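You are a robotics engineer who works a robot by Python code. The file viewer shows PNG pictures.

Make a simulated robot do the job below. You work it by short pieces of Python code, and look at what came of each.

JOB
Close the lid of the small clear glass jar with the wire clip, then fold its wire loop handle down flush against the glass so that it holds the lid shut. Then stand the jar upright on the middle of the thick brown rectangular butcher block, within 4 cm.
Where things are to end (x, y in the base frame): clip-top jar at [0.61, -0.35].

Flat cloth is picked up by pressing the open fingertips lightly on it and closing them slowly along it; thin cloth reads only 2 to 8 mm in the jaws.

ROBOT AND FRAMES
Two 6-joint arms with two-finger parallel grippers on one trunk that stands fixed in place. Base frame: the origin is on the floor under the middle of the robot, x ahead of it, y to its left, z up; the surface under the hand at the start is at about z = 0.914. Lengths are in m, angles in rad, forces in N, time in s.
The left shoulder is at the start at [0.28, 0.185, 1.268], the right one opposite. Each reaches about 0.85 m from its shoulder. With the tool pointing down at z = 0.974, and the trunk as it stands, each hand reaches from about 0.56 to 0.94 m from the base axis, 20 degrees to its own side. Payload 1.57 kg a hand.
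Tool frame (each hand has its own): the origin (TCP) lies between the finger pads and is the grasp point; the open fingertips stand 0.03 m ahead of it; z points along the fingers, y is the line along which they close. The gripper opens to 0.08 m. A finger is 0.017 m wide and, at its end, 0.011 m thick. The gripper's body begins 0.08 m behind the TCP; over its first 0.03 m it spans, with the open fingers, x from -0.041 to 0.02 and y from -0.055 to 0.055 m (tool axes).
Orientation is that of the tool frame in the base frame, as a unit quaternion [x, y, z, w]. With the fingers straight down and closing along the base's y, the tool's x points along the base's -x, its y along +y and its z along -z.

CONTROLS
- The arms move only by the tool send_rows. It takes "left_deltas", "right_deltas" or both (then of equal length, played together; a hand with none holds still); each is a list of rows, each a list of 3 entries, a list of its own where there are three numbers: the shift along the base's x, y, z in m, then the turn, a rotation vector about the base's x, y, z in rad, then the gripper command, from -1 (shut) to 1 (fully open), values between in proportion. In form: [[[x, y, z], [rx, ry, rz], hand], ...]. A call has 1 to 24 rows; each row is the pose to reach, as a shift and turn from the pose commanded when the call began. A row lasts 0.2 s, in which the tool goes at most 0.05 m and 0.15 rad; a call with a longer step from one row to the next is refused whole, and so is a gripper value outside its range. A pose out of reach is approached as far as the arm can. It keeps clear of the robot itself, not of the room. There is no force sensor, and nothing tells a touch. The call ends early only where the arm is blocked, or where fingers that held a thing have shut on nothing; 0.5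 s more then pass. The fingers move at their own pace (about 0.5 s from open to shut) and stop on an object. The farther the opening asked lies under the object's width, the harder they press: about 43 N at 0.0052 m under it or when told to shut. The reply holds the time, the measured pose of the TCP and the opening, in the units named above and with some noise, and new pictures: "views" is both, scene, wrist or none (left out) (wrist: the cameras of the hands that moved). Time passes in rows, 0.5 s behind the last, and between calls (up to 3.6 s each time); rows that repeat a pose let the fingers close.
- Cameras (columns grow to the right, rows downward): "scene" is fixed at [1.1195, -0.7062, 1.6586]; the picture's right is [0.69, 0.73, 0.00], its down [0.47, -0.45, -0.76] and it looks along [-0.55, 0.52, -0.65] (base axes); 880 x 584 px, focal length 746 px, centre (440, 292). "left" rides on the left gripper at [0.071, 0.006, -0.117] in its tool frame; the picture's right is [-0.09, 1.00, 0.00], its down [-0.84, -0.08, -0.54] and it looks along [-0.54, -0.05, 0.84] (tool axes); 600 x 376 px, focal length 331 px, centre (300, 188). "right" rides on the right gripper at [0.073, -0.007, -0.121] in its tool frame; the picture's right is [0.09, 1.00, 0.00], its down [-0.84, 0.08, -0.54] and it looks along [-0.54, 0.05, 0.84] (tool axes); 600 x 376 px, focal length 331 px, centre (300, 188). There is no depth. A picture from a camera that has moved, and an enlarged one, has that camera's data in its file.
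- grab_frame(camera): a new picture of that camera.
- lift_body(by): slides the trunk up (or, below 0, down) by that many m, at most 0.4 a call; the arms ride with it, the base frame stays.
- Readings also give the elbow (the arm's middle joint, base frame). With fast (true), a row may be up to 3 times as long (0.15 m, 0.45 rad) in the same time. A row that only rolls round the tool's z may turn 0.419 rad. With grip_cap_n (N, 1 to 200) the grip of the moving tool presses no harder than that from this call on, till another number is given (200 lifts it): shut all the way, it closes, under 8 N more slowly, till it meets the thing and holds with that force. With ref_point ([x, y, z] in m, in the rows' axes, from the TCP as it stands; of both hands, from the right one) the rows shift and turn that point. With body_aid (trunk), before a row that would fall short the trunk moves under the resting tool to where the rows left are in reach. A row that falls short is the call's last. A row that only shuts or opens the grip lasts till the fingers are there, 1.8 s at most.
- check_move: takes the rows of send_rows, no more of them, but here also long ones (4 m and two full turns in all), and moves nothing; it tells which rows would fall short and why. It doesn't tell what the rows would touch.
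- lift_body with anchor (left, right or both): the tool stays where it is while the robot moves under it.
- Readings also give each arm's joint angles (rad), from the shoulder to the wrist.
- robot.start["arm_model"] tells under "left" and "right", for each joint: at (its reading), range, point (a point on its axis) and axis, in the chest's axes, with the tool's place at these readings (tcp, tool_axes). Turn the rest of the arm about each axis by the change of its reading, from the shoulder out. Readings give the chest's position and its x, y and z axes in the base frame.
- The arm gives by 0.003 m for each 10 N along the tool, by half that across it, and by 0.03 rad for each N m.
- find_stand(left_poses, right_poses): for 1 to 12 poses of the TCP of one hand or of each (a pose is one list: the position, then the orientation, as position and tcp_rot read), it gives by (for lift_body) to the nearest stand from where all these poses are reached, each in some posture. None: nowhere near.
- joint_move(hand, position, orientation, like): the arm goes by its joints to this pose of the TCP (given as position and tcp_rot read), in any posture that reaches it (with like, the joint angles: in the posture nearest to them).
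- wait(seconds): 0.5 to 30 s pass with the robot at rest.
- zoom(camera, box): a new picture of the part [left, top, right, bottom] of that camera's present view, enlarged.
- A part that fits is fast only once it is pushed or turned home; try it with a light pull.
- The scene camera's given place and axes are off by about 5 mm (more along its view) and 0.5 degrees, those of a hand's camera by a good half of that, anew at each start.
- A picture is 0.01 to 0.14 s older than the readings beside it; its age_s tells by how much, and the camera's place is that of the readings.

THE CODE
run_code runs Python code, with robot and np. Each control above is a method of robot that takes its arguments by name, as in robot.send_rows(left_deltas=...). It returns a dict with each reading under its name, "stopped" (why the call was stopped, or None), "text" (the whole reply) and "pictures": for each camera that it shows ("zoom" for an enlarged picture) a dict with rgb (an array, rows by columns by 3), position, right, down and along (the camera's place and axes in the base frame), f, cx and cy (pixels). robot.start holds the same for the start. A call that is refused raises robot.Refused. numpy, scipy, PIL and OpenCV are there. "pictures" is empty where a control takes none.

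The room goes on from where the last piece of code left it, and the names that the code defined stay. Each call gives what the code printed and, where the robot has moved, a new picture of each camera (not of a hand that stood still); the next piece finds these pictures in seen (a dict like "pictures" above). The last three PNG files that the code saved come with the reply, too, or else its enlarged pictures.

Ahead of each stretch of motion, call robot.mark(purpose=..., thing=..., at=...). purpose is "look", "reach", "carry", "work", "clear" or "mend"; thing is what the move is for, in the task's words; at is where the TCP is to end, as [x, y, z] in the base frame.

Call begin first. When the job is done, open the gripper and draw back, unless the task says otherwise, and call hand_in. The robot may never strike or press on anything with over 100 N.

Request:
begin()

```text
The code runs in /workdir/runs/start0.
t: 0.0
left_position: [0.6097, 0.1563, 1.2491]
left_tcp_rot: [0.0, 1.0, -0.001, 0.0]
left_finger_gap: 0.0802
left_joint angles: [-0.087, 0.08, 0.0, 2.026, 0.0, 1.035, 0.087]
left_elbow: [0.3424, 0.18, 1.5952]
right_position: [0.5472, -0.2669, 1.2871]
right_tcp_rot: [-0.001, 1.0, -0.001, 0.0]
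right_finger_gap: 0.0799
right_joint angles: [0.298, -0.11, 0.0, 2.101, 0.0, 1.152, -0.298]
right_elbow: [0.2779, -0.1861, 1.5985]
trunk travel left (down, up): [-0.863, 0.127]
chest position: [0.2792, 0.0006, 1.2663]
chest axes: [[1.0, -0.0001, -0.0001], [0.0001, 1.0, 0.0], [0.0001, 0.0, 1.0]]
at 0 s; pictures: scene, right, left
```

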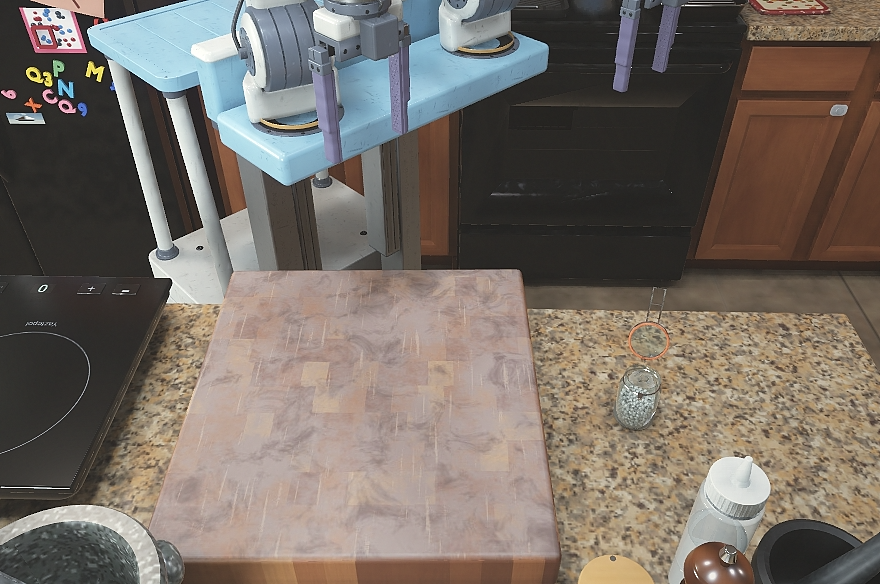

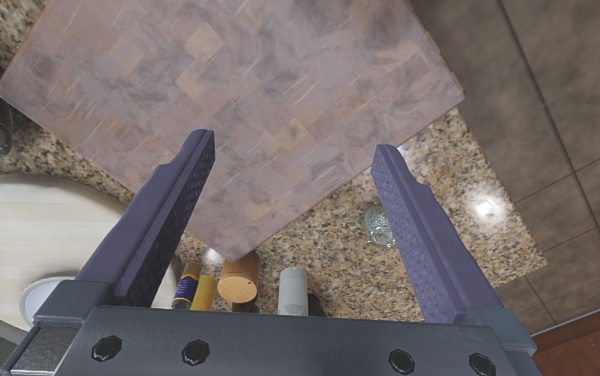

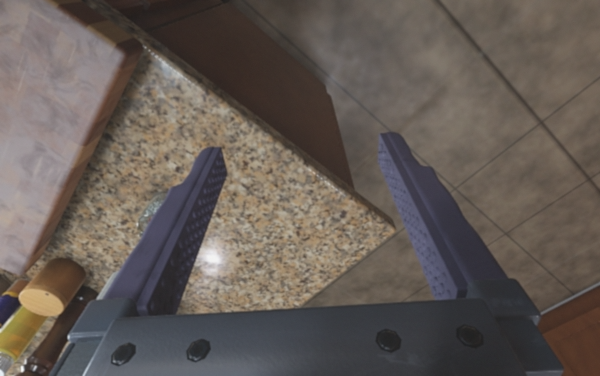

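```python
print(robot.start.keys())
print(robot.start['text'])
print(robot.start['arm_model'])
for k,p in robot.start['pictures'].items():
    print(k,{a:b for a,b in p.items() if a!='rgb'})
z=robot.zoom(camera='scene',box=[560,275,730,445])
print(z['text'])
print({a:b for a,b in z['pictures']['zoom'].items() if a!='rgb'}, z['pictures']['zoom']['rgb'].shape)
z2=robot.zoom(camera='right',box=[330,170,430,270])
```

```text
dict_keys(['stopped', 'text', 't', 'left_position', 'left_tcp_rot', 'left_finger_gap', 'left_joint angles', 'left_elbow', 'right_position', 'right_tcp_rot', 'right_finger_gap', 'right_joint angles', 'right_elbow', 'trunk travel left (down, up)', 'chest position', 'chest axes', 'pictures', 'arm_model'])
t: 0.0
left_position: [0.6097, 0.1563, 1.2491]
left_tcp_rot: [0.0, 1.0, -0.001, 0.0]
left_finger_gap: 0.0802
left_joint angles: [-0.087, 0.08, 0.0, 2.026, 0.0, 1.035, 0.087]
left_elbow: [0.3424, 0.18, 1.5952]
right_position: [0.5472, -0.2669, 1.2871]
right_tcp_rot: [-0.001, 1.0, -0.001, 0.0]
right_finger_gap: 0.0799
right_joint angles: [0.298, -0.11, 0.0, 2.101, 0.0, 1.152, -0.298]
right_elbow: [0.2779, -0.1861, 1.5985]
trunk travel left (down, up): [-0.863, 0.127]
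chest position: [0.2792, 0.0006, 1.2663]
chest axes: [[1.0, -0.0001, -0.0001], [0.0001, 1.0, 0.0], [0.0001, 0.0, 1.0]]
{'left': {'at': [-0.08674, 0.07976, 0.0, 2.0272, -0.00017, 1.03446, 0.08657], 'range': [[-1.95477, 1.95477], [-0.31416, 2.70526], [0.0, 0.0], [0.03491, 2.56563], [-2.86234, 2.86234], [-2.00713, 2.00713], [-3.00197, 3.00197]], 'point': [[-0.0001, 0.185, -0.0999], [-0.0001, 0.185, 0.0001], [0.0077, 0.1843, 0.0984], [0.0612, 0.1797, 0.3249], [0.1591, 0.1712, 0.3077], [0.3288, 0.1564, 0.2065], [0.3289, 0.1564, 0.1365]], 'axis': [[-0.0001, 0.0, 1.0], [0.0866, 0.9962, 0.0], [0.0, 0.0, 0.0], [0.0866, 0.9962, 0.0], [-0.8565, 0.0744, 0.5107], [0.0866, 0.9962, 0.0001], [-0.0004, 0.0, 1.0]], 'slides': [False, False, False, False, False, False, False], 'tcp': [0.3289, 0.1564, -0.0185], 'tool_axes': [[-1.0, 0.0001, -0.0004], [0.0001, 1.0, 0.0], [0.0004, 0.0, -1.0]]}, 'right': {'at': [0.2981, -0.11083, 0.0, 2.10068, 0.0, 1.15157, -0.2981], 'range': [[-1.95477, 1.95477], [-0.31416, 2.70526], [0.0, 0.0], [0.03491, 2.56563], [-2.86234, 2.86234], [-2.00713, 2.00713], [-3.00197, 3.00197]], 'point': [[-0.0001, -0.185, -0.0999], [-0.0001, -0.185, 0.0001], [-0.0105, -0.1818, 0.0981], [-0.0011, -0.1847, 0.3306], [0.0941, -0.2139, 0.3251], [0.2671, -0.2671, 0.2445], [0.2672, -0.2671, 0.1745]], 'axis': [[0.0001, 0.0, -1.0], [0.2936, 0.9559, 0.0], [0.0, 0.0, 0.0], [0.2936, 0.9559, 0.0], [0.8732, -0.2682, -0.4069], [0.2936, 0.9559, 0.0], [0.0002, -0.0001, -1.0]], 'slides': [False, False, False, False, False, False, False], 'tcp': [0.2672, -0.2671, 0.0195], 'tool_axes': [[-1.0, -0.0001, -0.0002], [-0.0001, 1.0, -0.0001], [0.0002, -0.0001, -1.0]]}}
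scene {'position': array([ 1.1195, -0.7062,  1.6586]), 'right': array([0.6871, 0.7266, 0.    ]), 'down': array([ 0.4718, -0.4461, -0.7605]), 'along': array([-0.5526,  0.5225, -0.6493]), 'f': 745.5, 'cx': 440.0, 'cy': 292.0, 'age_s': 0.033}
right {'position': array([ 0.4738, -0.2747,  1.4078]), 'right': array([-0.0914,  0.9959, -0.0016]), 'down': array([0.8358, 0.0775, 0.5435]), 'along': array([ 0.5414,  0.0482, -0.8394]), 'f': 330.7, 'cx': 300.0, 'cy': 188.0, 'age_s': 0.027}
left {'position': array([0.539 , 0.1616, 1.3662]), 'right': array([ 9.230e-02,  9.957e-01, -9.000e-04]), 'down': array([ 0.837 , -0.0771,  0.5417]), 'along': array([ 0.5394, -0.0508, -0.8405]), 'f': 330.7, 'cx': 300.0, 'cy': 188.0, 'age_s': 0.02}
3.44 times; it has an f, cx and cy of its own
{'position': array([ 1.1195, -0.7062,  1.6586]), 'right': array([0.6871, 0.7266, 0.    ]), 'down': array([ 0.4718, -0.4461, -0.7605]), 'along': array([-0.5526,  0.5225, -0.6493]), 'f': 2560.9, 'cx': -264.2, 'cy': 58.4, 'age_s': 0.033} (584, 880, 3)
at 0 s; pictures: 002_zoom.png, 003_zoom.png
```

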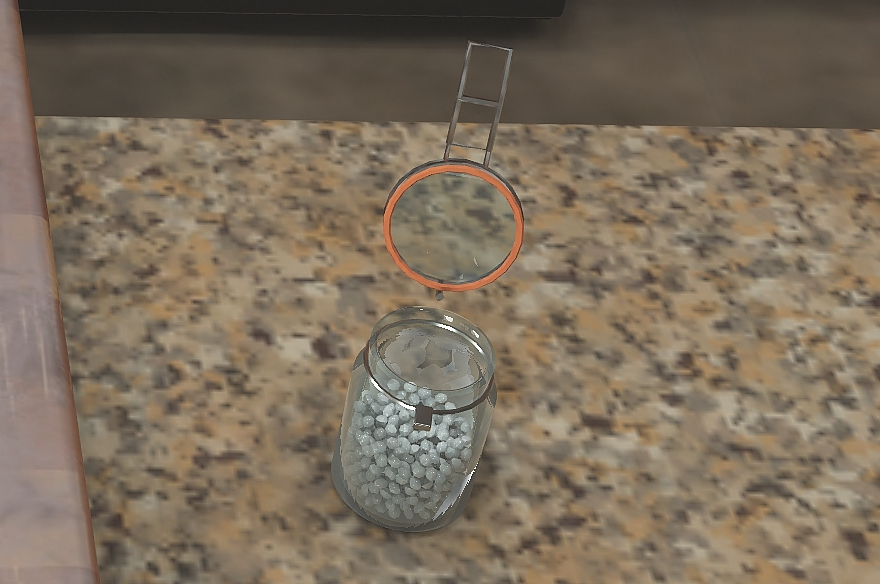

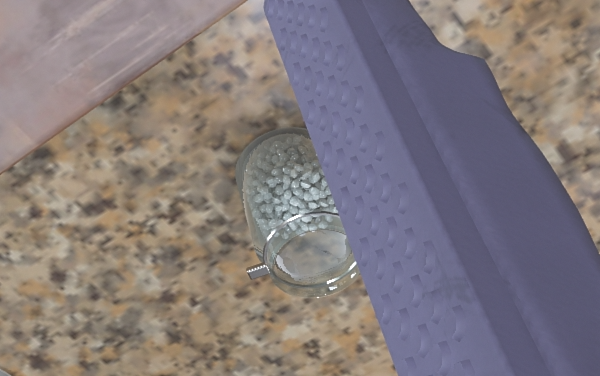

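```python
from PIL import Image
za=robot.zoom(camera='scene',box=[590,280,710,370])['pictures']['zoom']
zb=robot.zoom(camera='scene',box=[580,350,700,440])['pictures']['zoom']
zl=robot.zoom(camera='left',box=[110,150,230,260])['pictures']['zoom']
for z in (za,zb,zl): print({a:b for a,b in z.items() if a!='rgb'})
zr=z2['pictures']['zoom']
print({a:b for a,b in zr.items() if a!='rgb'})
```

```text
{'position': array([ 1.1195, -0.7062,  1.6586]), 'right': array([0.6871, 0.7266, 0.    ]), 'down': array([ 0.4718, -0.4461, -0.7605]), 'along': array([-0.5526,  0.5225, -0.6493]), 'f': 4837.2, 'cx': -922.7, 'cy': 77.9, 'age_s': 0.033}
{'position': array([ 1.1195, -0.7062,  1.6586]), 'right': array([0.6871, 0.7266, 0.    ]), 'down': array([ 0.4718, -0.4461, -0.7605]), 'along': array([-0.5526,  0.5225, -0.6493]), 'f': 4837.2, 'cx': -857.8, 'cy': -376.4, 'age_s': 0.033}
{'position': array([0.539 , 0.1616, 1.3662]), 'right': array([ 9.230e-02,  9.957e-01, -9.000e-04]), 'down': array([ 0.837 , -0.0771,  0.5417]), 'along': array([ 0.5394, -0.0508, -0.8405]), 'f': 1130.5, 'cx': 744.4, 'cy': 129.9, 'age_s': 0.02}
{'position': array([ 0.4738, -0.2747,  1.4078]), 'right': array([-0.0914,  0.9959, -0.0016]), 'down': array([0.8358, 0.0775, 0.5435]), 'along': array([ 0.5414,  0.0482, -0.8394]), 'f': 1243.5, 'cx': -0.8, 'cy': 67.7, 'age_s': 0.027}
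at 0 s; pictures: 004_zoom.png, 005_zoom.png, 006_zoom.png
```

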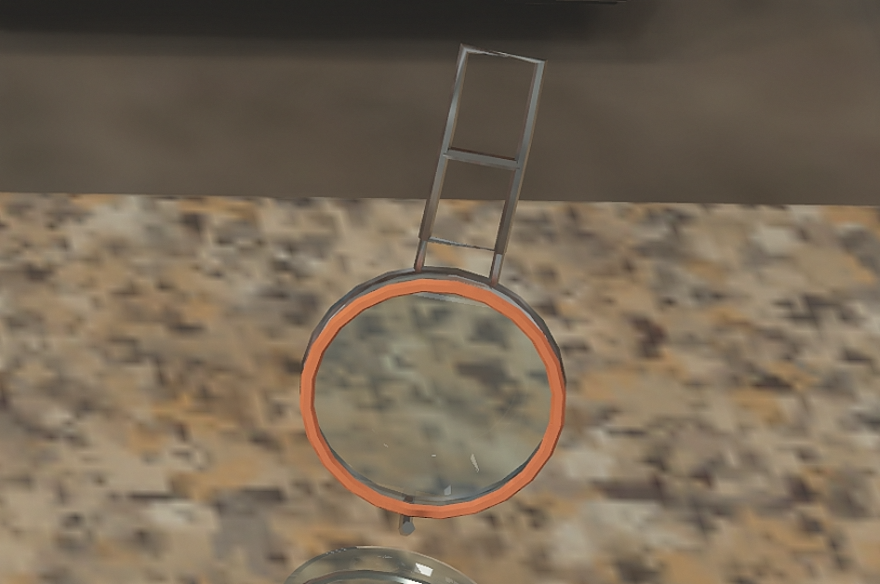

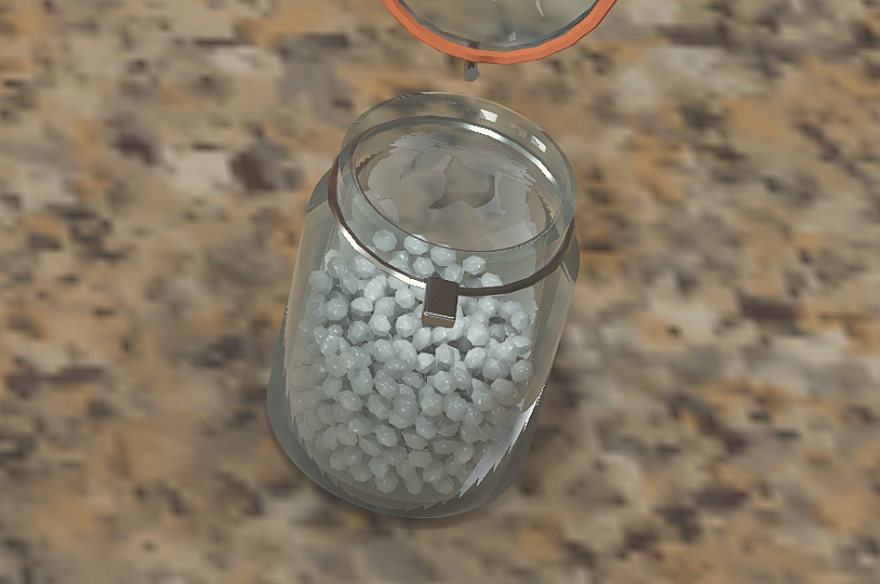

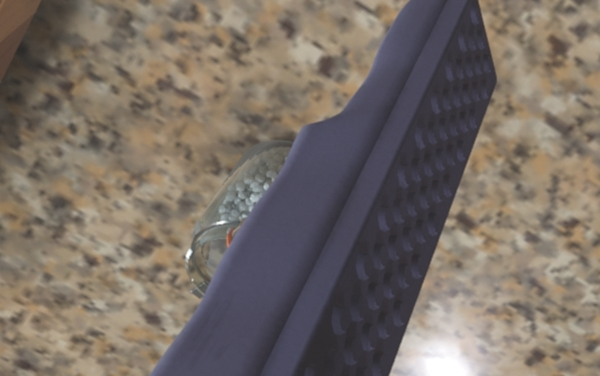

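```python
np.set_printoptions(precision=4,suppress=True)
def ray(p,u,v):
    d=p['along']+p['right']*(u-p['cx'])/p['f']+p['down']*(v-p['cy'])/p['f']
    return np.array(p['position']),d/np.linalg.norm(d)
def onz(p,u,v,z):
    o,d=ray(p,u,v); return o+d*(z-o[2])/d[2]
def tri(*obs):
    A=np.zeros((3,3));b=np.zeros(3)
    rs=[ray(*o) for o in obs]
    for o,d in rs:
        M=np.eye(3)-np.outer(d,d);A+=M;b+=M@o
    x=np.linalg.solve(A,b)
    return x,[round(float(np.linalg.norm(np.cross(x-o,d))),4) for o,d in rs]
def proj(p,X):
    X=np.asarray(X)-p['position']
    w=X@p['along']
    return np.stack([p['cx']+p['f']*(X@p['right'])/w,p['cy']+p['f']*(X@p['down'])/w],-1)
S=robot.start['pictures']['scene'];R0=robot.start['pictures']['right'];L0=robot.start['pictures']['left']
print('catch tip',tri((zb,439,318),(zr,249,274)))
print('rim centre',tri((zb,458,173),(zr,315,262)))
print('base centre',onz(zb,400,410,0.914), onz(zr,290,175,0.914))
print('block corner near right', tri((S,521,270),(R0,466,96)), tri((S,521,270),(L0,141,42)))
print('block corner far right', tri((S,561,556),(R0,232,262)))
print('block corner far left', tri((S,147,553),(R0,0,85)))
for zz in (0.96,0.97,0.98,0.99):
    c=[onz(S,*uv,zz) for uv in [(233,270),(521,269),(561,557),(143,555)]]
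    print(zz,np.mean(c,0),c)
print('counter corner',tri((S,846,314),(R0,547,264),(L0,396,230)))
```

```text
catch tip (array([ 0.851 , -0.1249,  0.9817]), [0.0014, 0.0014])
rim centre (array([ 0.8353, -0.0991,  0.9889]), [0.0018, 0.0018])
base centre [ 0.8332 -0.0907  0.914 ] [ 0.8426 -0.0955  0.914 ]
block corner near right (array([ 0.5882, -0.0454,  0.9813]), [0.0026, 0.0026]) (array([ 0.5812, -0.0252,  0.9661]), [0.0053, 0.0053])
block corner far right (array([ 0.9173, -0.3547,  0.9841]), [0.0028, 0.0028])
block corner far left (array([ 0.6297, -0.6474,  0.9788]), [0.0018, 0.0018])
0.96 [ 0.5935 -0.3356  0.96  ] [array([ 0.2755, -0.3341,  0.96  ]), array([ 0.5697, -0.0195,  0.96  ]), array([ 0.9118, -0.3402,  0.96  ]), array([ 0.6171, -0.6486,  0.96  ])]
0.97 [ 0.6011 -0.3409  0.97  ] [array([ 0.2876, -0.3394,  0.97  ]), array([ 0.5776, -0.0293,  0.97  ]), array([ 0.9148, -0.3454,  0.97  ]), array([ 0.6243, -0.6494,  0.97  ])]
0.98 [ 0.6086 -0.3462  0.98  ] [array([ 0.2997, -0.3447,  0.98  ]), array([ 0.5855, -0.0391,  0.98  ]), array([ 0.9178, -0.3506,  0.98  ]), array([ 0.6315, -0.6503,  0.98  ])]
0.99 [ 0.6161 -0.3515  0.99  ] [array([ 0.3118, -0.3501,  0.99  ]), array([ 0.5933, -0.049 ,  0.99  ]), array([ 0.9208, -0.3559,  0.99  ]), array([ 0.6387, -0.6511,  0.99  ])]
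counter corner (array([0.9375, 0.2953, 0.9102]), [0.0041, 0.0049, 0.0017])
at 0 s; pictures: none, as the robot has not moved
```

```python
import cv2
from scipy.optimize import least_squares
for a,b in [((461,46),(546,61)),((445,152),(521,165)),((425,238),(502,251))]:
    A=onz(za,*a,1.07);B=onz(za,*b,1.07);d=B-A;print(np.degrees(np.arctan2(d[1],d[0])),np.linalg.norm(d))
im=za['rgb'].astype(int)
m=((im[...,0]>190)&(im[...,0]-im[...,1]>75)&(im[...,0]-im[...,2]>100)).astype(np.uint8)
cs,h=cv2.findContours(m,cv2.RETR_CCOMP,cv2.CHAIN_APPROX_NONE)
cs=sorted(cs,key=len)[::-1][:2]
for c in cs: print(len(c),cv2.fitEllipse(c))
outer=cs[0][:,0,:].astype(float)
def circ_res(p,pts,C,n,r):
    out=[]
    for u,v in pts:
        o,d=ray(p,u,v); X=o+d*((C-o)@n)/(d@n); out.append(np.linalg.norm(X-C)-r)
    return np.array(out)
for yaw0,ang0 in [(-55,115),(-55,170)]:
    def f(x):
        C=onz(za,x[0],x[1],1.025); c=np.array([np.cos(x[2]),np.sin(x[2]),0]); n=c*np.sin(x[3])-np.array([0,0,1])*np.cos(x[3])
        return circ_res(za,outer[::4],C,n,x[4])*1000
    r=least_squares(f,[433,398,np.radians(yaw0),np.radians(ang0),0.025]); print(r.x,np.degrees(r.x[2:4]),np.std(r.fun),onz(za,r.x[0],r.x[1],1.025))
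def up(p,box,s,name):
    Image.fromarray(p['rgb']).crop(box).resize(((box[2]-box[0])*s,(box[3]-box[1])*s),Image.LANCZOS).save(name)
up(zb,(300,30,620,350),3,'a.png'); up(za,(370,30,600,310),3,'b.png'); up(zr,(220,110,380,310),5,'c.png')
```

```text
30.36319996982379 0.015667397451249048
31.276087504556923 0.013658557759884064
31.794914075333526 0.013566084707401223
725 ((431.2984924316406, 397.6518859863281), (233.2692108154297, 260.2713317871094), 98.3468017578125)
658 ((431.11865234375, 398.41851806640625), (217.0956268310547, 244.28213500976562), 92.0394515991211)
[430.2598 398.4775  -1.071    1.9403   0.0234] [-61.3631 111.1693] 0.2624509410630449 [ 0.8214 -0.0758  1.025 ]
[430.4517 396.3865  -1.2494   2.6718   0.0234] [-71.5843 153.0844] 0.25691804524378764 [ 0.8211 -0.0753  1.025 ]
at 0 s; pictures: a.png, b.png, c.png
```

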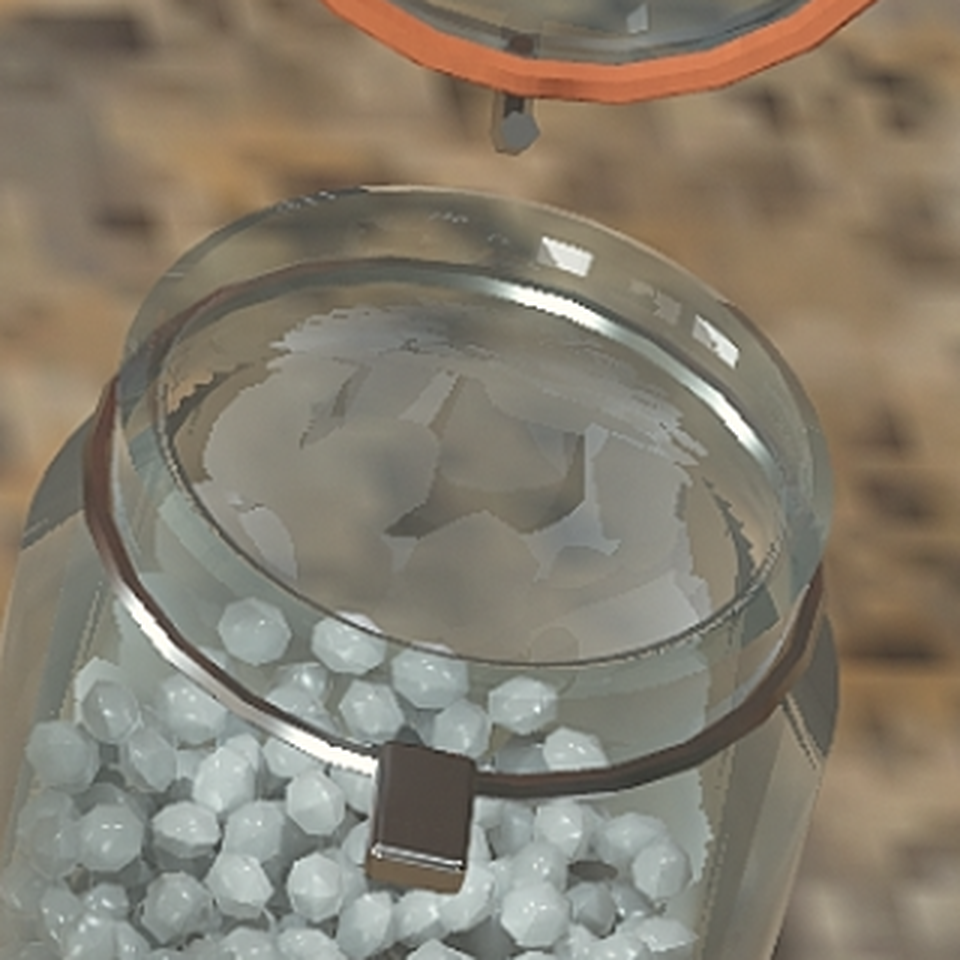

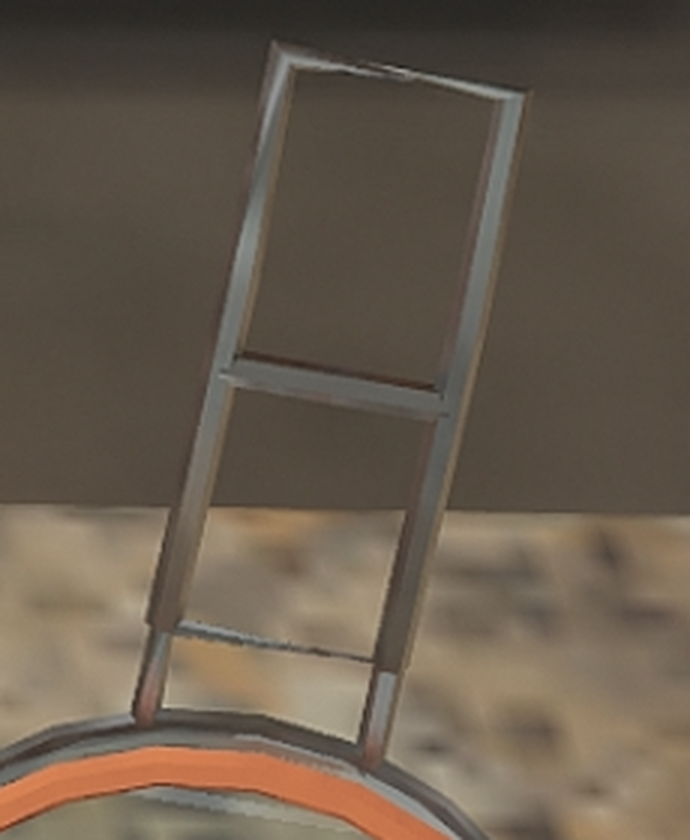

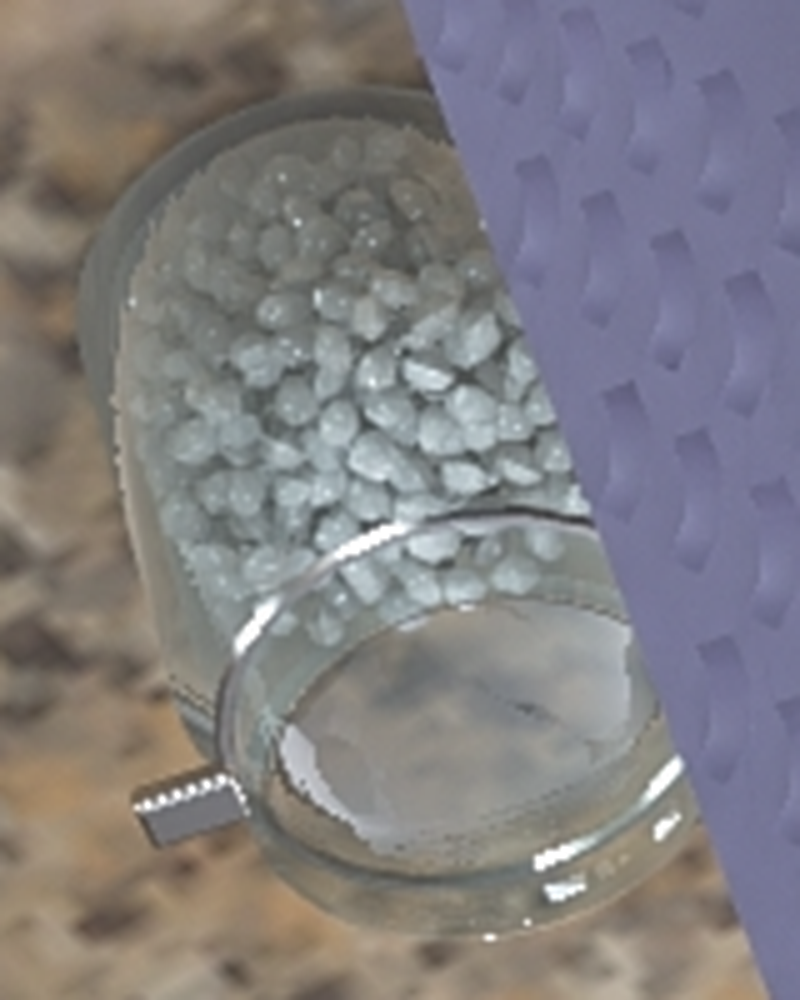

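```python
from scipy.spatial.transform import Rotation as Rot, Slerp
AM=robot.start['arm_model']; chest=np.array(robot.start['chest position'])
def fk(side,q,pts=False):
    m=AM[side]; R=np.eye(3); t=np.zeros(3); P=[]
    for i in range(7):
        a=np.array(m['axis'][i]); p=np.array(m['point'][i]); P.append(R@p+t+chest)
        if np.linalg.norm(a)<.5: continue
        Ri=Rot.from_rotvec(a/np.linalg.norm(a)*(q[i]-m['at'][i])).as_matrix()
        t=t+R@(p-Ri@p); R=R@Ri
    pos=R@np.array(m['tcp'])+t+chest; Rt=R@np.array(m['tool_axes']).T
    return (pos,Rt,np.array(P)) if pts else (pos,Rt)
idx=[0,1,3,4,5,6]
def ik(side,pos,Rt,q0):
    rg=np.array(AM[side]['range'])[idx]
    def f(x):
        q=np.zeros(7);q[idx]=x;p,R=fk(side,q)
        return np.r_[p-pos,0.2*Rot.from_matrix(R@Rt.T).as_rotvec()]
    r=least_squares(f,np.clip(np.array(q0)[idx],rg[:,0]+1e-4,rg[:,1]-1e-4),bounds=(rg[:,0],rg[:,1]))
    q=np.zeros(7);q[idx]=r.x;return q,np.linalg.norm(r.fun)
Z=np.array([0,0,1.])
def dirv(az): return np.array([np.cos(np.radians(az)),np.sin(np.radians(az)),0])
def Rside(az,pitch):
    a=dirv(az);p=np.radians(pitch)
    z=a*np.cos(p)-Z*np.sin(p); x=a*np.sin(p)+Z*np.cos(p)
    return np.stack([x,np.cross(z,x),z],1)
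def Rdown(az):
    x=-dirv(az); z=-Z
    return np.stack([x,np.cross(z,x),z],1)
J=np.array([0.836,-0.097,0]); AZ=-59; c=dirv(AZ); h=dirv(AZ+90)
st=robot.start
cmd={s:(np.array(st[s+'_position']),Rot.from_quat(st[s+'_tcp_rot']).as_matrix()) for s in('left','right')}
def rows(side,poses):
    p0,R0_=cmd[side]
    return [[[float(v) for v in p-p0],[float(v) for v in Rot.from_matrix(R@R0_.T).as_rotvec()],float(g)] for p,R,g in poses]
def steps(side,poses):
    P=[cmd[side]]+[(p,R) for p,R,g in poses]
    return max(np.linalg.norm(a[0]-b[0]) for a,b in zip(P,P[1:])),max(Rot.from_matrix(a[1]@b[1].T).magnitude() for a,b in zip(P,P[1:]))
def ease(n,k=3):
    w=np.array([min(1,(i+1)/(k+0.0),(n-i)/(k+0.0)) for i in range(n)]);return np.cumsum(w)/w.sum()
def bez(P,u):
    P=[np.array(p,float) for p in P]
    while len(P)>1: P=[a*(1-u)+b*u for a,b in zip(P,P[1:])]
    return P[0]
def slerp(A,B,u): return Rot.from_rotvec(Rot.from_matrix(B@A.T).as_rotvec()*u).as_matrix()@A
def gcmd(gap): return gap/0.04-1
RL=Rside(AZ,15)
Lgrasp=J+Z*0.947-RL[:,2]*0.010
Lpre=Lgrasp-RL[:,2]*0.10
n=20
Lp=[(bez([cmd['left'][0],Lpre-c*0.06+Z*0.10,Lpre],u),slerp(cmd['left'][1],RL,u),1) for u in ease(n)]
print(steps('left',Lp))
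q=np.array(st['left_joint angles'])
for p,R,g in Lp:
    q,e=ik('left',p,R,q); P=fk('left',q,True)[2]; print(p,q,round(e,4),'wrist',P[5])
print(ik('left',Lgrasp,RL,q))
print(ik('left',np.array([0.61,-0.34,1.02]),Rside(-90,15),q))
print(robot.check_move(left_deltas=rows('left',Lp))['text'])
# camera mounts
def mount(side,p):
    pos,R=cmd[side]; return {k:(R.T@(p[k]-pos) if k=='position' else R.T@p[k]) for k in('position','right','down','along')}
MT={'left':mount('left',L0),'right':mount('right',R0)}
def vcam(side,pos,R):
    d={k:R@v for k,v in MT[side].items()}; d['position']=d['position']+pos; d.update(f=330.7,cx=300,cy=188); return d
Rtop=J-c*0.072+Z*1.15
for u in (0.4,0.5,0.6,0.7,0.8,1):
    p=bez([cmd['right'][0],Rtop],u);R=slerp(cmd['right'][1],Rdown(AZ),u)
    print(u,p,proj(vcam('right',p,R),np.array([J+Z*0.914,J+Z*.98+c*.032,J-c*.035+Z*1.02,J-c*.068+Z*1.085])).round().tolist())
```

```text
(np.float64(0.026424151911281325), 0.12987400540612432)
[0.6149 0.1522 1.2427] [-0.0803  0.114   0.      2.0038  0.0326  1.0357  0.0959] 0.0 wrist [0.6179 0.1583 1.4676]
[0.625  0.1442 1.23  ] [-0.0669  0.1746  0.      1.975   0.0946  1.0274  0.1139] 0.0 wrist [0.6336 0.1618 1.4542]
[0.6396 0.1324 1.2114] [-0.0469  0.2618  0.      1.9335  0.1903  1.017   0.1361] 0.0 wrist [0.6551 0.1679 1.4331]
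[0.6535 0.121  1.1933] [-0.0275  0.3449  0.      1.8949  0.2889  1.0085  0.1535] 0.0 wrist [0.674  0.1747 1.4108]
[0.6668 0.11   1.1756] [-0.009   0.4243  0.      1.8598  0.3904  1.0012  0.1664] 0.0 wrist [0.6903 0.1819 1.3875]
[0.6794 0.0993 1.1583] [0.0084 0.5003 0.     1.8287 0.4949 0.995  0.175 ] 0.0 wrist [0.7038 0.1892 1.3631]
[0.6913 0.089  1.1415] [0.0244 0.5731 0.     1.8022 0.6024 0.9898 0.1792] 0.0 wrist [0.7146 0.1962 1.338 ]
[0.7025 0.0791 1.1252] [0.0386 0.6432 0.     1.7802 0.7134 0.9859 0.1789] 0.0 wrist [0.7227 0.2028 1.3121]
[0.7131 0.0695 1.1093] [0.0509 0.7107 0.     1.7628 0.8281 0.9839 0.1739] 0.0 wrist [0.7282 0.2085 1.2856]
[0.7229 0.0603 1.0939] [0.061  0.776  0.     1.7498 0.9466 0.9845 0.1644] 0.0 wrist [0.7311 0.2132 1.2588]
[0.7321 0.0515 1.0789] [0.0684 0.8394 0.     1.7408 1.0688 0.9889 0.1508] 0.0 wrist [0.7315 0.2166 1.2317]
[0.7406 0.0431 1.0644] [0.073  0.9012 0.     1.7355 1.1943 0.9982 0.134 ] 0.0 wrist [0.7296 0.2186 1.2047]
[0.7485 0.035  1.0503] [0.0742 0.9616 0.     1.7332 1.3224 1.0135 0.1154] 0.0 wrist [0.7256 0.2188 1.1779]
[0.7556 0.0272 1.0367] [0.0718 1.0208 0.     1.7332 1.4522 1.0358 0.0969] 0.0 wrist [0.7197 0.2173 1.1516]
[0.7621 0.0199 1.0236] [0.0651 1.079  0.     1.7348 1.5827 1.0657 0.0809] 0.0 wrist [0.7121 0.2139 1.1259]
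[0.7679 0.0129 1.0108] [0.0538 1.1362 0.     1.7373 1.7131 1.1035 0.0697] 0.0 wrist [0.7029 0.2085 1.101 ]
[0.7731 0.0062 0.9986] [0.0373 1.1922 0.     1.74   1.8427 1.1489 0.0658] 0.0 wrist [0.6926 0.2011 1.0773]
[ 0.7775 -0.      0.9868] [0.015  1.2469 0.     1.742  1.9715 1.2009 0.0714] 0.0 wrist [0.6813 0.1917 1.0548]
[ 0.7801 -0.004   0.9792] [-0.0034  1.2825  0.      1.7427  2.0573  1.2385  0.0814] 0.0 wrist [0.6734 0.1843 1.0406]
[ 0.7813 -0.0059  0.9755] [-0.0136  1.2999  0.      1.7428  2.1002  1.258   0.0885] 0.0 wrist [0.6693 0.1804 1.0337]
(array([-0.1977,  1.4328,  0.    ,  1.4153,  2.2248,  1.1198,  0.2401]), np.float64(2.5577539293974105e-08))
(array([-0.7502,  1.2347,  0.    ,  1.5683,  2.2188,  1.0897,  0.2778]), np.float64(1.7479035121626805e-09))
every row is in reach
0.4 [ 0.6479 -0.1743  1.2323] [[390.0, 156.0], [383.0, 195.0], [433.0, 178.0], [484.0, 190.0]]
0.5 [ 0.6731 -0.1511  1.2186] [[384.0, 143.0], [378.0, 184.0], [426.0, 161.0], [477.0, 168.0]]
0.6 [ 0.6982 -0.1279  1.2048] [[373.0, 132.0], [368.0, 175.0], [412.0, 146.0], [462.0, 148.0]]
0.7 [ 0.7234 -0.1048  1.1911] [[358.0, 124.0], [353.0, 170.0], [392.0, 134.0], [436.0, 132.0]]
0.8 [ 0.7486 -0.0816  1.1774] [[340.0, 119.0], [335.0, 168.0], [365.0, 127.0], [400.0, 121.0]]
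1 [ 0.7989 -0.0353  1.15  ] [[295.0, 125.0], [292.0, 179.0], [297.0, 135.0], [301.0, 129.0]]
at 0 s; pictures: scene
```

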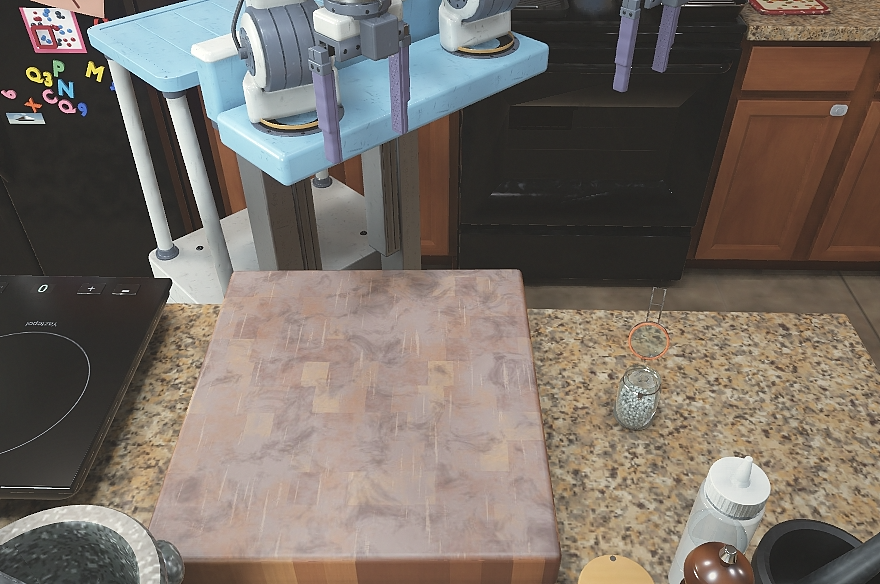

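```python
def go(left=None,right=None,**kw):
    a={}
    if left: a['left_deltas']=rows('left',left)
    if right: a['right_deltas']=rows('right',right)
    r=robot.send_rows(**a,**kw)
    for s,P in(('left',left),('right',right)):
        if P:
            cmd[s]=(np.array(P[-1][0]),P[-1][1])
            pm=np.array(r[s+'_position']);Rm=Rot.from_quat(r[s+'_tcp_rot']).as_matrix()
            print(s,'pos',pm,'err',pm-cmd[s][0],'rot err',Rot.from_matrix(Rm@cmd[s][1].T).as_rotvec(),'gap',r[s+'_finger_gap'],'q',r[s+'_joint angles'])
    print('t',r['t'],'stopped',r['stopped'],'chest',r['chest position'])
    if r['stopped']: print(r['text'])
    return r
Rmid=bez([cmd['right'][0],Rtop],0.6)
Rp=[(bez([cmd['right'][0],Rmid],u),slerp(cmd['right'][1],Rdown(-48),u),gcmd(0.08+(0.027-0.08)*min(1,u*1.3))) for u in ease(n)]
print(robot.check_move(left_deltas=rows('left',Lp),right_deltas=rows('right',Rp))['text'])
robot.mark(purpose='reach',thing='clip-top jar',at=Lgrasp.tolist())
r=go(left=Lp,right=Rp)
```

```text
every row is in reach
left pos [ 0.7814 -0.0048  0.9756] err [0.0001 0.0011 0.0001] rot err [ 0.0009  0.0054 -0.0055] gap 0.0802 q [-0.012, 1.3, 0.0, 1.738, 2.093, 1.255, 0.096]
right pos [ 0.6986 -0.1273  1.2042] err [ 0.0004  0.0006 -0.0006] rot err [ 0.      0.     -0.0046] gap 0.0272 q [-0.136, 0.393, 0.0, 1.752, 0.002, 0.998, 0.976]
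t 4.5 stopped None chest [0.2791, 0.0006, 1.2662]
at 4 s; pictures: scene, right, left
```

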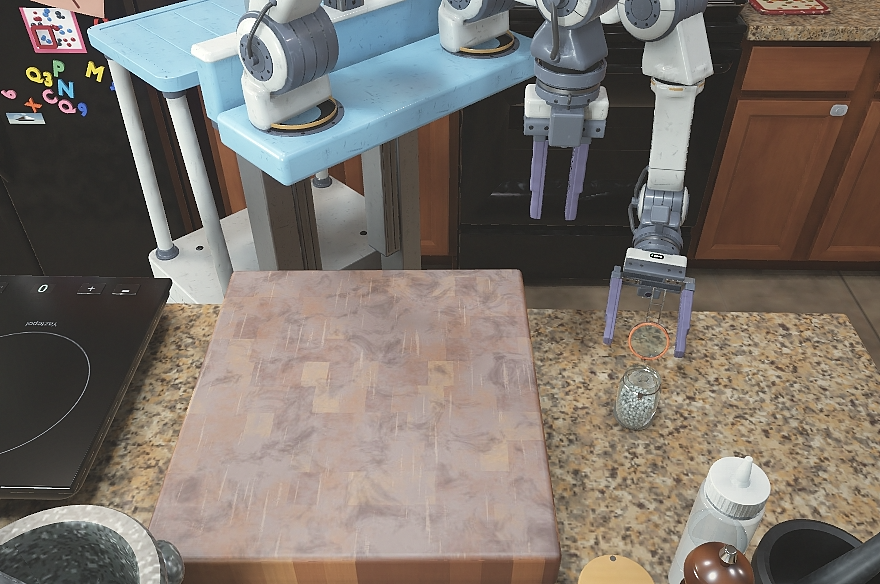

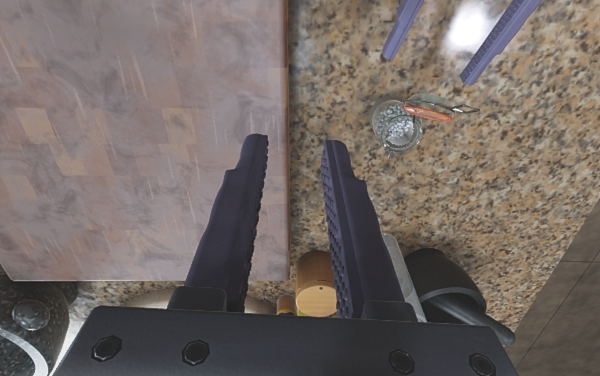

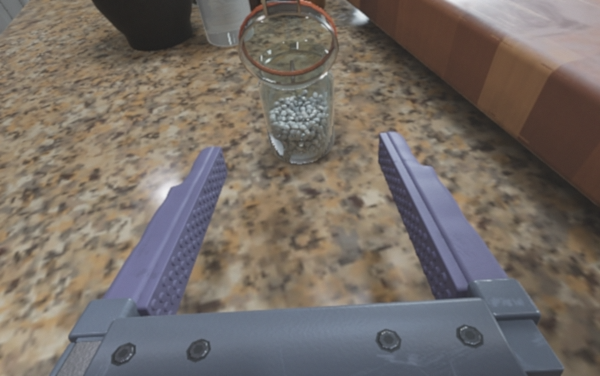

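```python
r1=robot.zoom(camera='right',box=[365,85,485,165])['pictures']['zoom']
l1=robot.zoom(camera='left',box=[200,0,390,170])['pictures']['zoom']
l1b=robot.zoom(camera='left',box=[220,0,360,100])['pictures']['zoom']
s1=robot.zoom(camera='scene',box=[560,230,740,380])['pictures']['zoom']
s1b=robot.zoom(camera='scene',box=[490,110,630,230])['pictures']['zoom']
seen1=dict(seen); rd1=r
up(r1,(0,0,600,376),2,'a.png'); up(l1,(120,0,480,376),3,'b.png'); up(l1b,(60,0,540,376),2,'c.png')
```

```text
at 4 s; pictures: a.png, b.png, c.png
```

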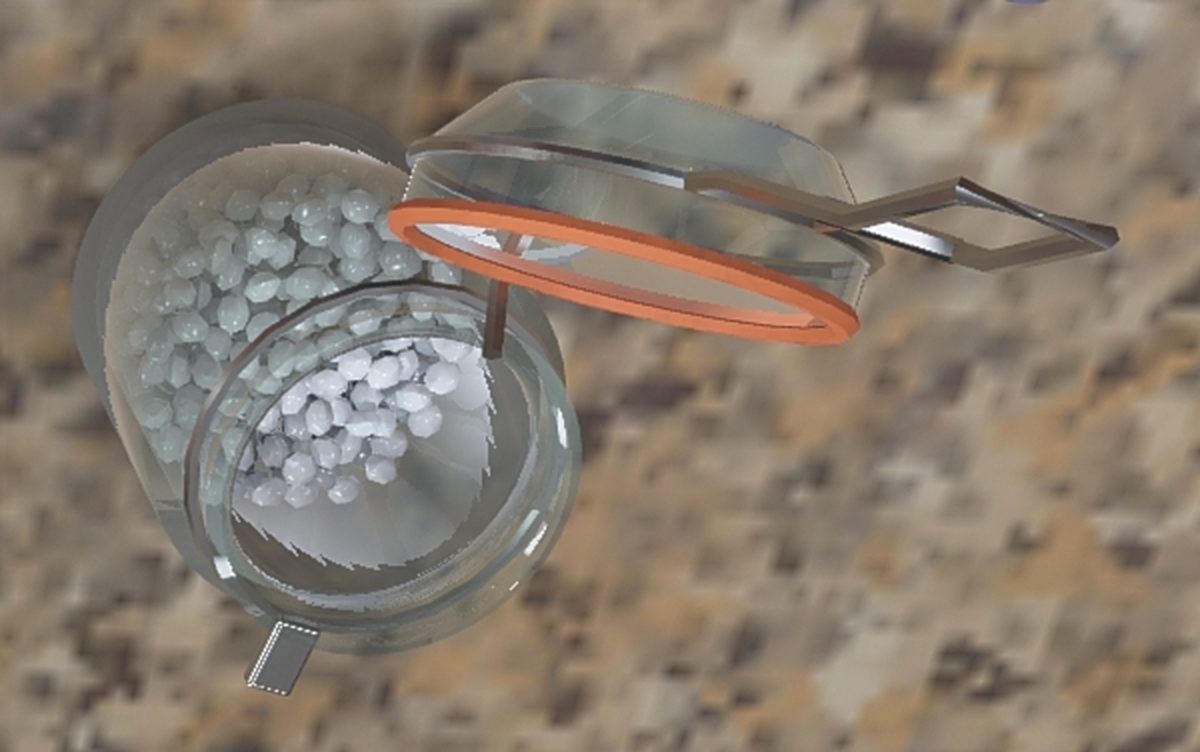

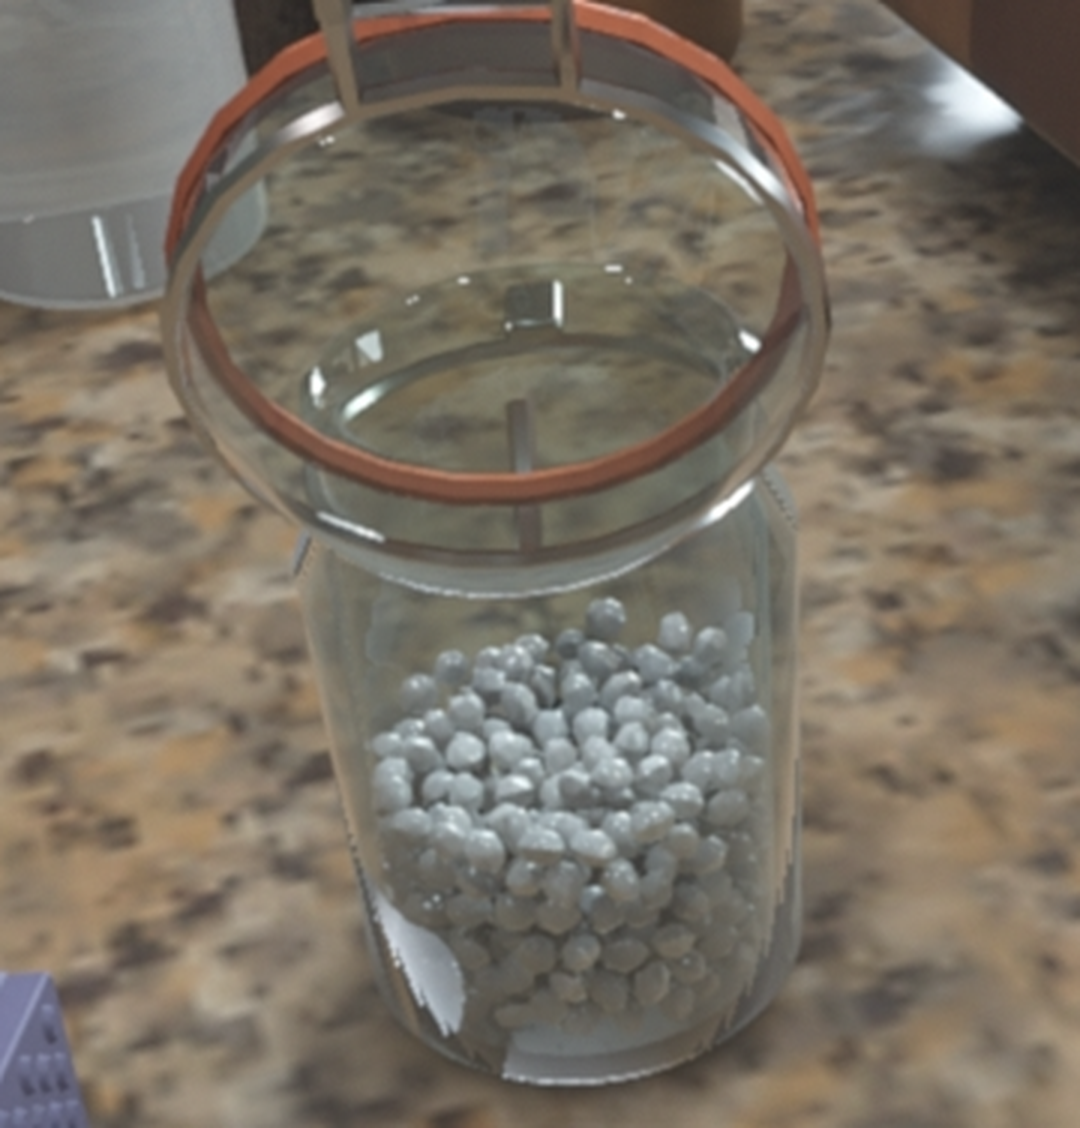

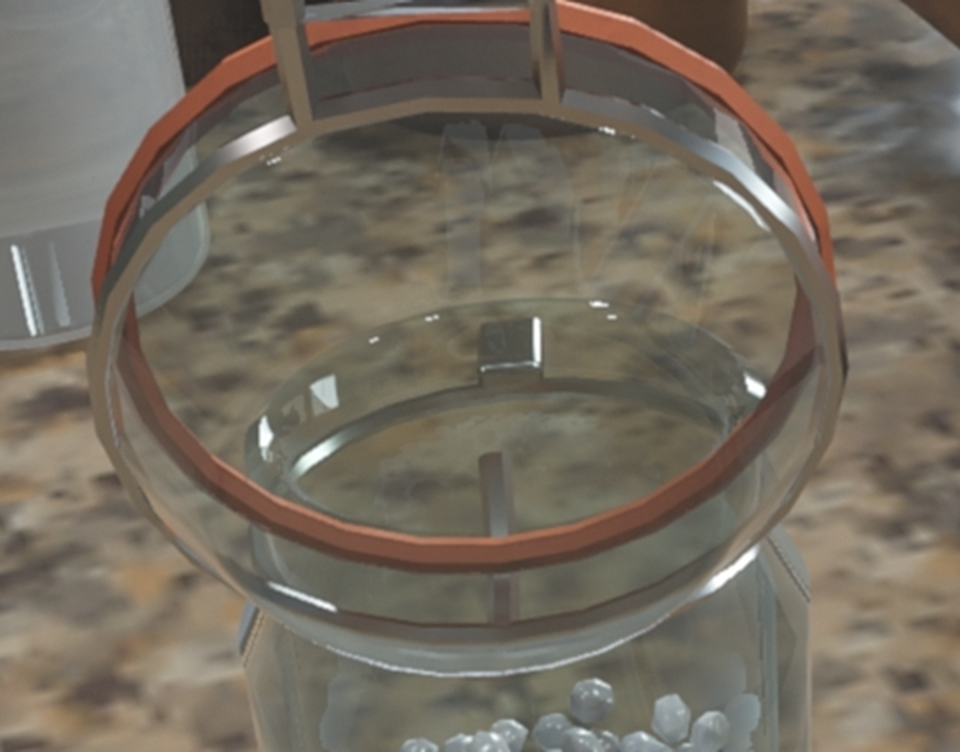

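```python
A_=lambda x,y:('R1',r1,x/2,y/2)
C_=lambda x,y:('L1',l1b,60+x/2,y/2)
Sa=lambda x,y:('S',za,x,y); Sb=lambda x,y:('S',zb,x,y)
obs={'lugtip':[A_(268,689),C_(510,320),Sb(438,316),('R0',zr,220+145/5,110+825/5)],
'lugroot':[A_(299,627),C_(511,370),Sb(443,280)],
'pinend':[A_(492,354),C_(494,459),Sa(407,527)],
'strut-':[A_(688,183),C_(551,102),Sa(418,270)],
'strut+':[C_(305,125),Sa(494,284)],
'mid-':[A_(845,217),Sa(445,153)],'mid+':[A_(985,258),Sa(519,165)],
'end-':[A_(962,188),Sa(463,48)],'end+':[A_(1110,237),Sa(541,63)]}
def adj(p,x):
    R=Rot.from_rotvec(x[3:]).as_matrix(); d=dict(p); d['position']=p['position']+x[:3]
    for k in('right','down','along'): d[k]=R@p[k]
    return d
cams=['S','R0','R1','L1']; sig={'S':(.005,.009),'R0':(.003,.006),'R1':(.003,.006),'L1':(.003,.006)}
names=list(obs)
X0=np.array([tri(*[o[1:] for o in obs[k]])[0] for k in names])
for k in names: print(k,tri(*[o[1:] for o in obs[k]]))
def f(x):
    D={k:x[6*i:6*i+6] for i,k in enumerate(cams)}; X=x[24:].reshape(-1,3); res=[]
    for k in cams: res+=list(D[k][:3]/sig[k][0])+list(D[k][3:]/sig[k][1])
    for k,P in zip(names,X):
        for cn,p,u,v in obs[k]: res+=list((proj(adj(p,D[cn]),P)-[u,v])/1.5)
    return np.array(res)
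ba=least_squares(f,np.r_[np.zeros(24),X0.ravel()],x_scale=0.001)
D={k:ba.x[6*i:6*i+6] for i,k in enumerate(cams)}; print(D,ba.cost)
for k,P in zip(names,ba.x[24:].reshape(-1,3)): print(k,P,'s %.4f l %.4f'%((P-J)@c,(P-J)@h))
rf=robot.zoom(camera='right',box=[215,115,375,215])['pictures']['zoom']
Image.fromarray(s1['rgb']).save('a.png');Image.fromarray(s1b['rgb']).save('b.png'); up(rf,(0,0,600,376),2,'c.png')
```

```text
lugtip (array([ 0.851 , -0.1223,  0.9763]), [0.0014, 0.0039, 0.0034, 0.0041])
lugroot (array([ 0.8449, -0.1126,  0.9755]), [0.0031, 0.0026, 0.0024])
pinend (array([ 0.8234, -0.0757,  0.9887]), [0.0028, 0.0024, 0.0023])
strut- (array([ 0.8016, -0.0516,  1.0249]), [0.003, 0.0029, 0.003])
strut+ (array([ 0.8108, -0.0398,  1.024 ]), [0.0005, 0.0005])
mid- (array([ 0.7992, -0.048 ,  1.0552]), [0.0001, 0.0001])
mid+ (array([ 0.8109, -0.0409,  1.0554]), [0.0002, 0.0002])
end- (array([ 0.7937, -0.0412,  1.0735]), [0.0006, 0.0006])
end+ (array([ 0.8061, -0.0341,  1.0732]), [0.0006, 0.0006])
{'S': array([ 0.0021, -0.0015,  0.0013, -0.0081,  0.0033, -0.0062]), 'R0': array([-0.001 ,  0.    , -0.0009, -0.0005,  0.0031,  0.0006]), 'R1': array([ 0.001 , -0.0016, -0.0047, -0.0005, -0.006 ,  0.0034]), 'L1': array([-0.0008,  0.0022,  0.0051, -0.0009,  0.0032, -0.0025])} 25.805688084708756
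lugtip [ 0.8524 -0.1244  0.9746] s 0.0319 l -0.0000
lugroot [ 0.8478 -0.1163  0.9744] s 0.0226 l 0.0002
pinend [ 0.8264 -0.0794  0.9875] s -0.0201 l 0.0008
strut- [ 0.8044 -0.0554  1.0243] s -0.0519 l -0.0056
strut+ [ 0.8166 -0.048   1.0244] s -0.0520 l 0.0086
mid- [ 0.8023 -0.0493  1.0498] s -0.0582 l -0.0044
mid+ [ 0.8141 -0.0421  1.05  ] s -0.0584 l 0.0095
end- [ 0.7968 -0.0425  1.0681] s -0.0669 l -0.0055
end+ [ 0.8093 -0.0353  1.0678] s -0.0666 l 0.0089
at 4 s; pictures: a.png, b.png, c.png
```

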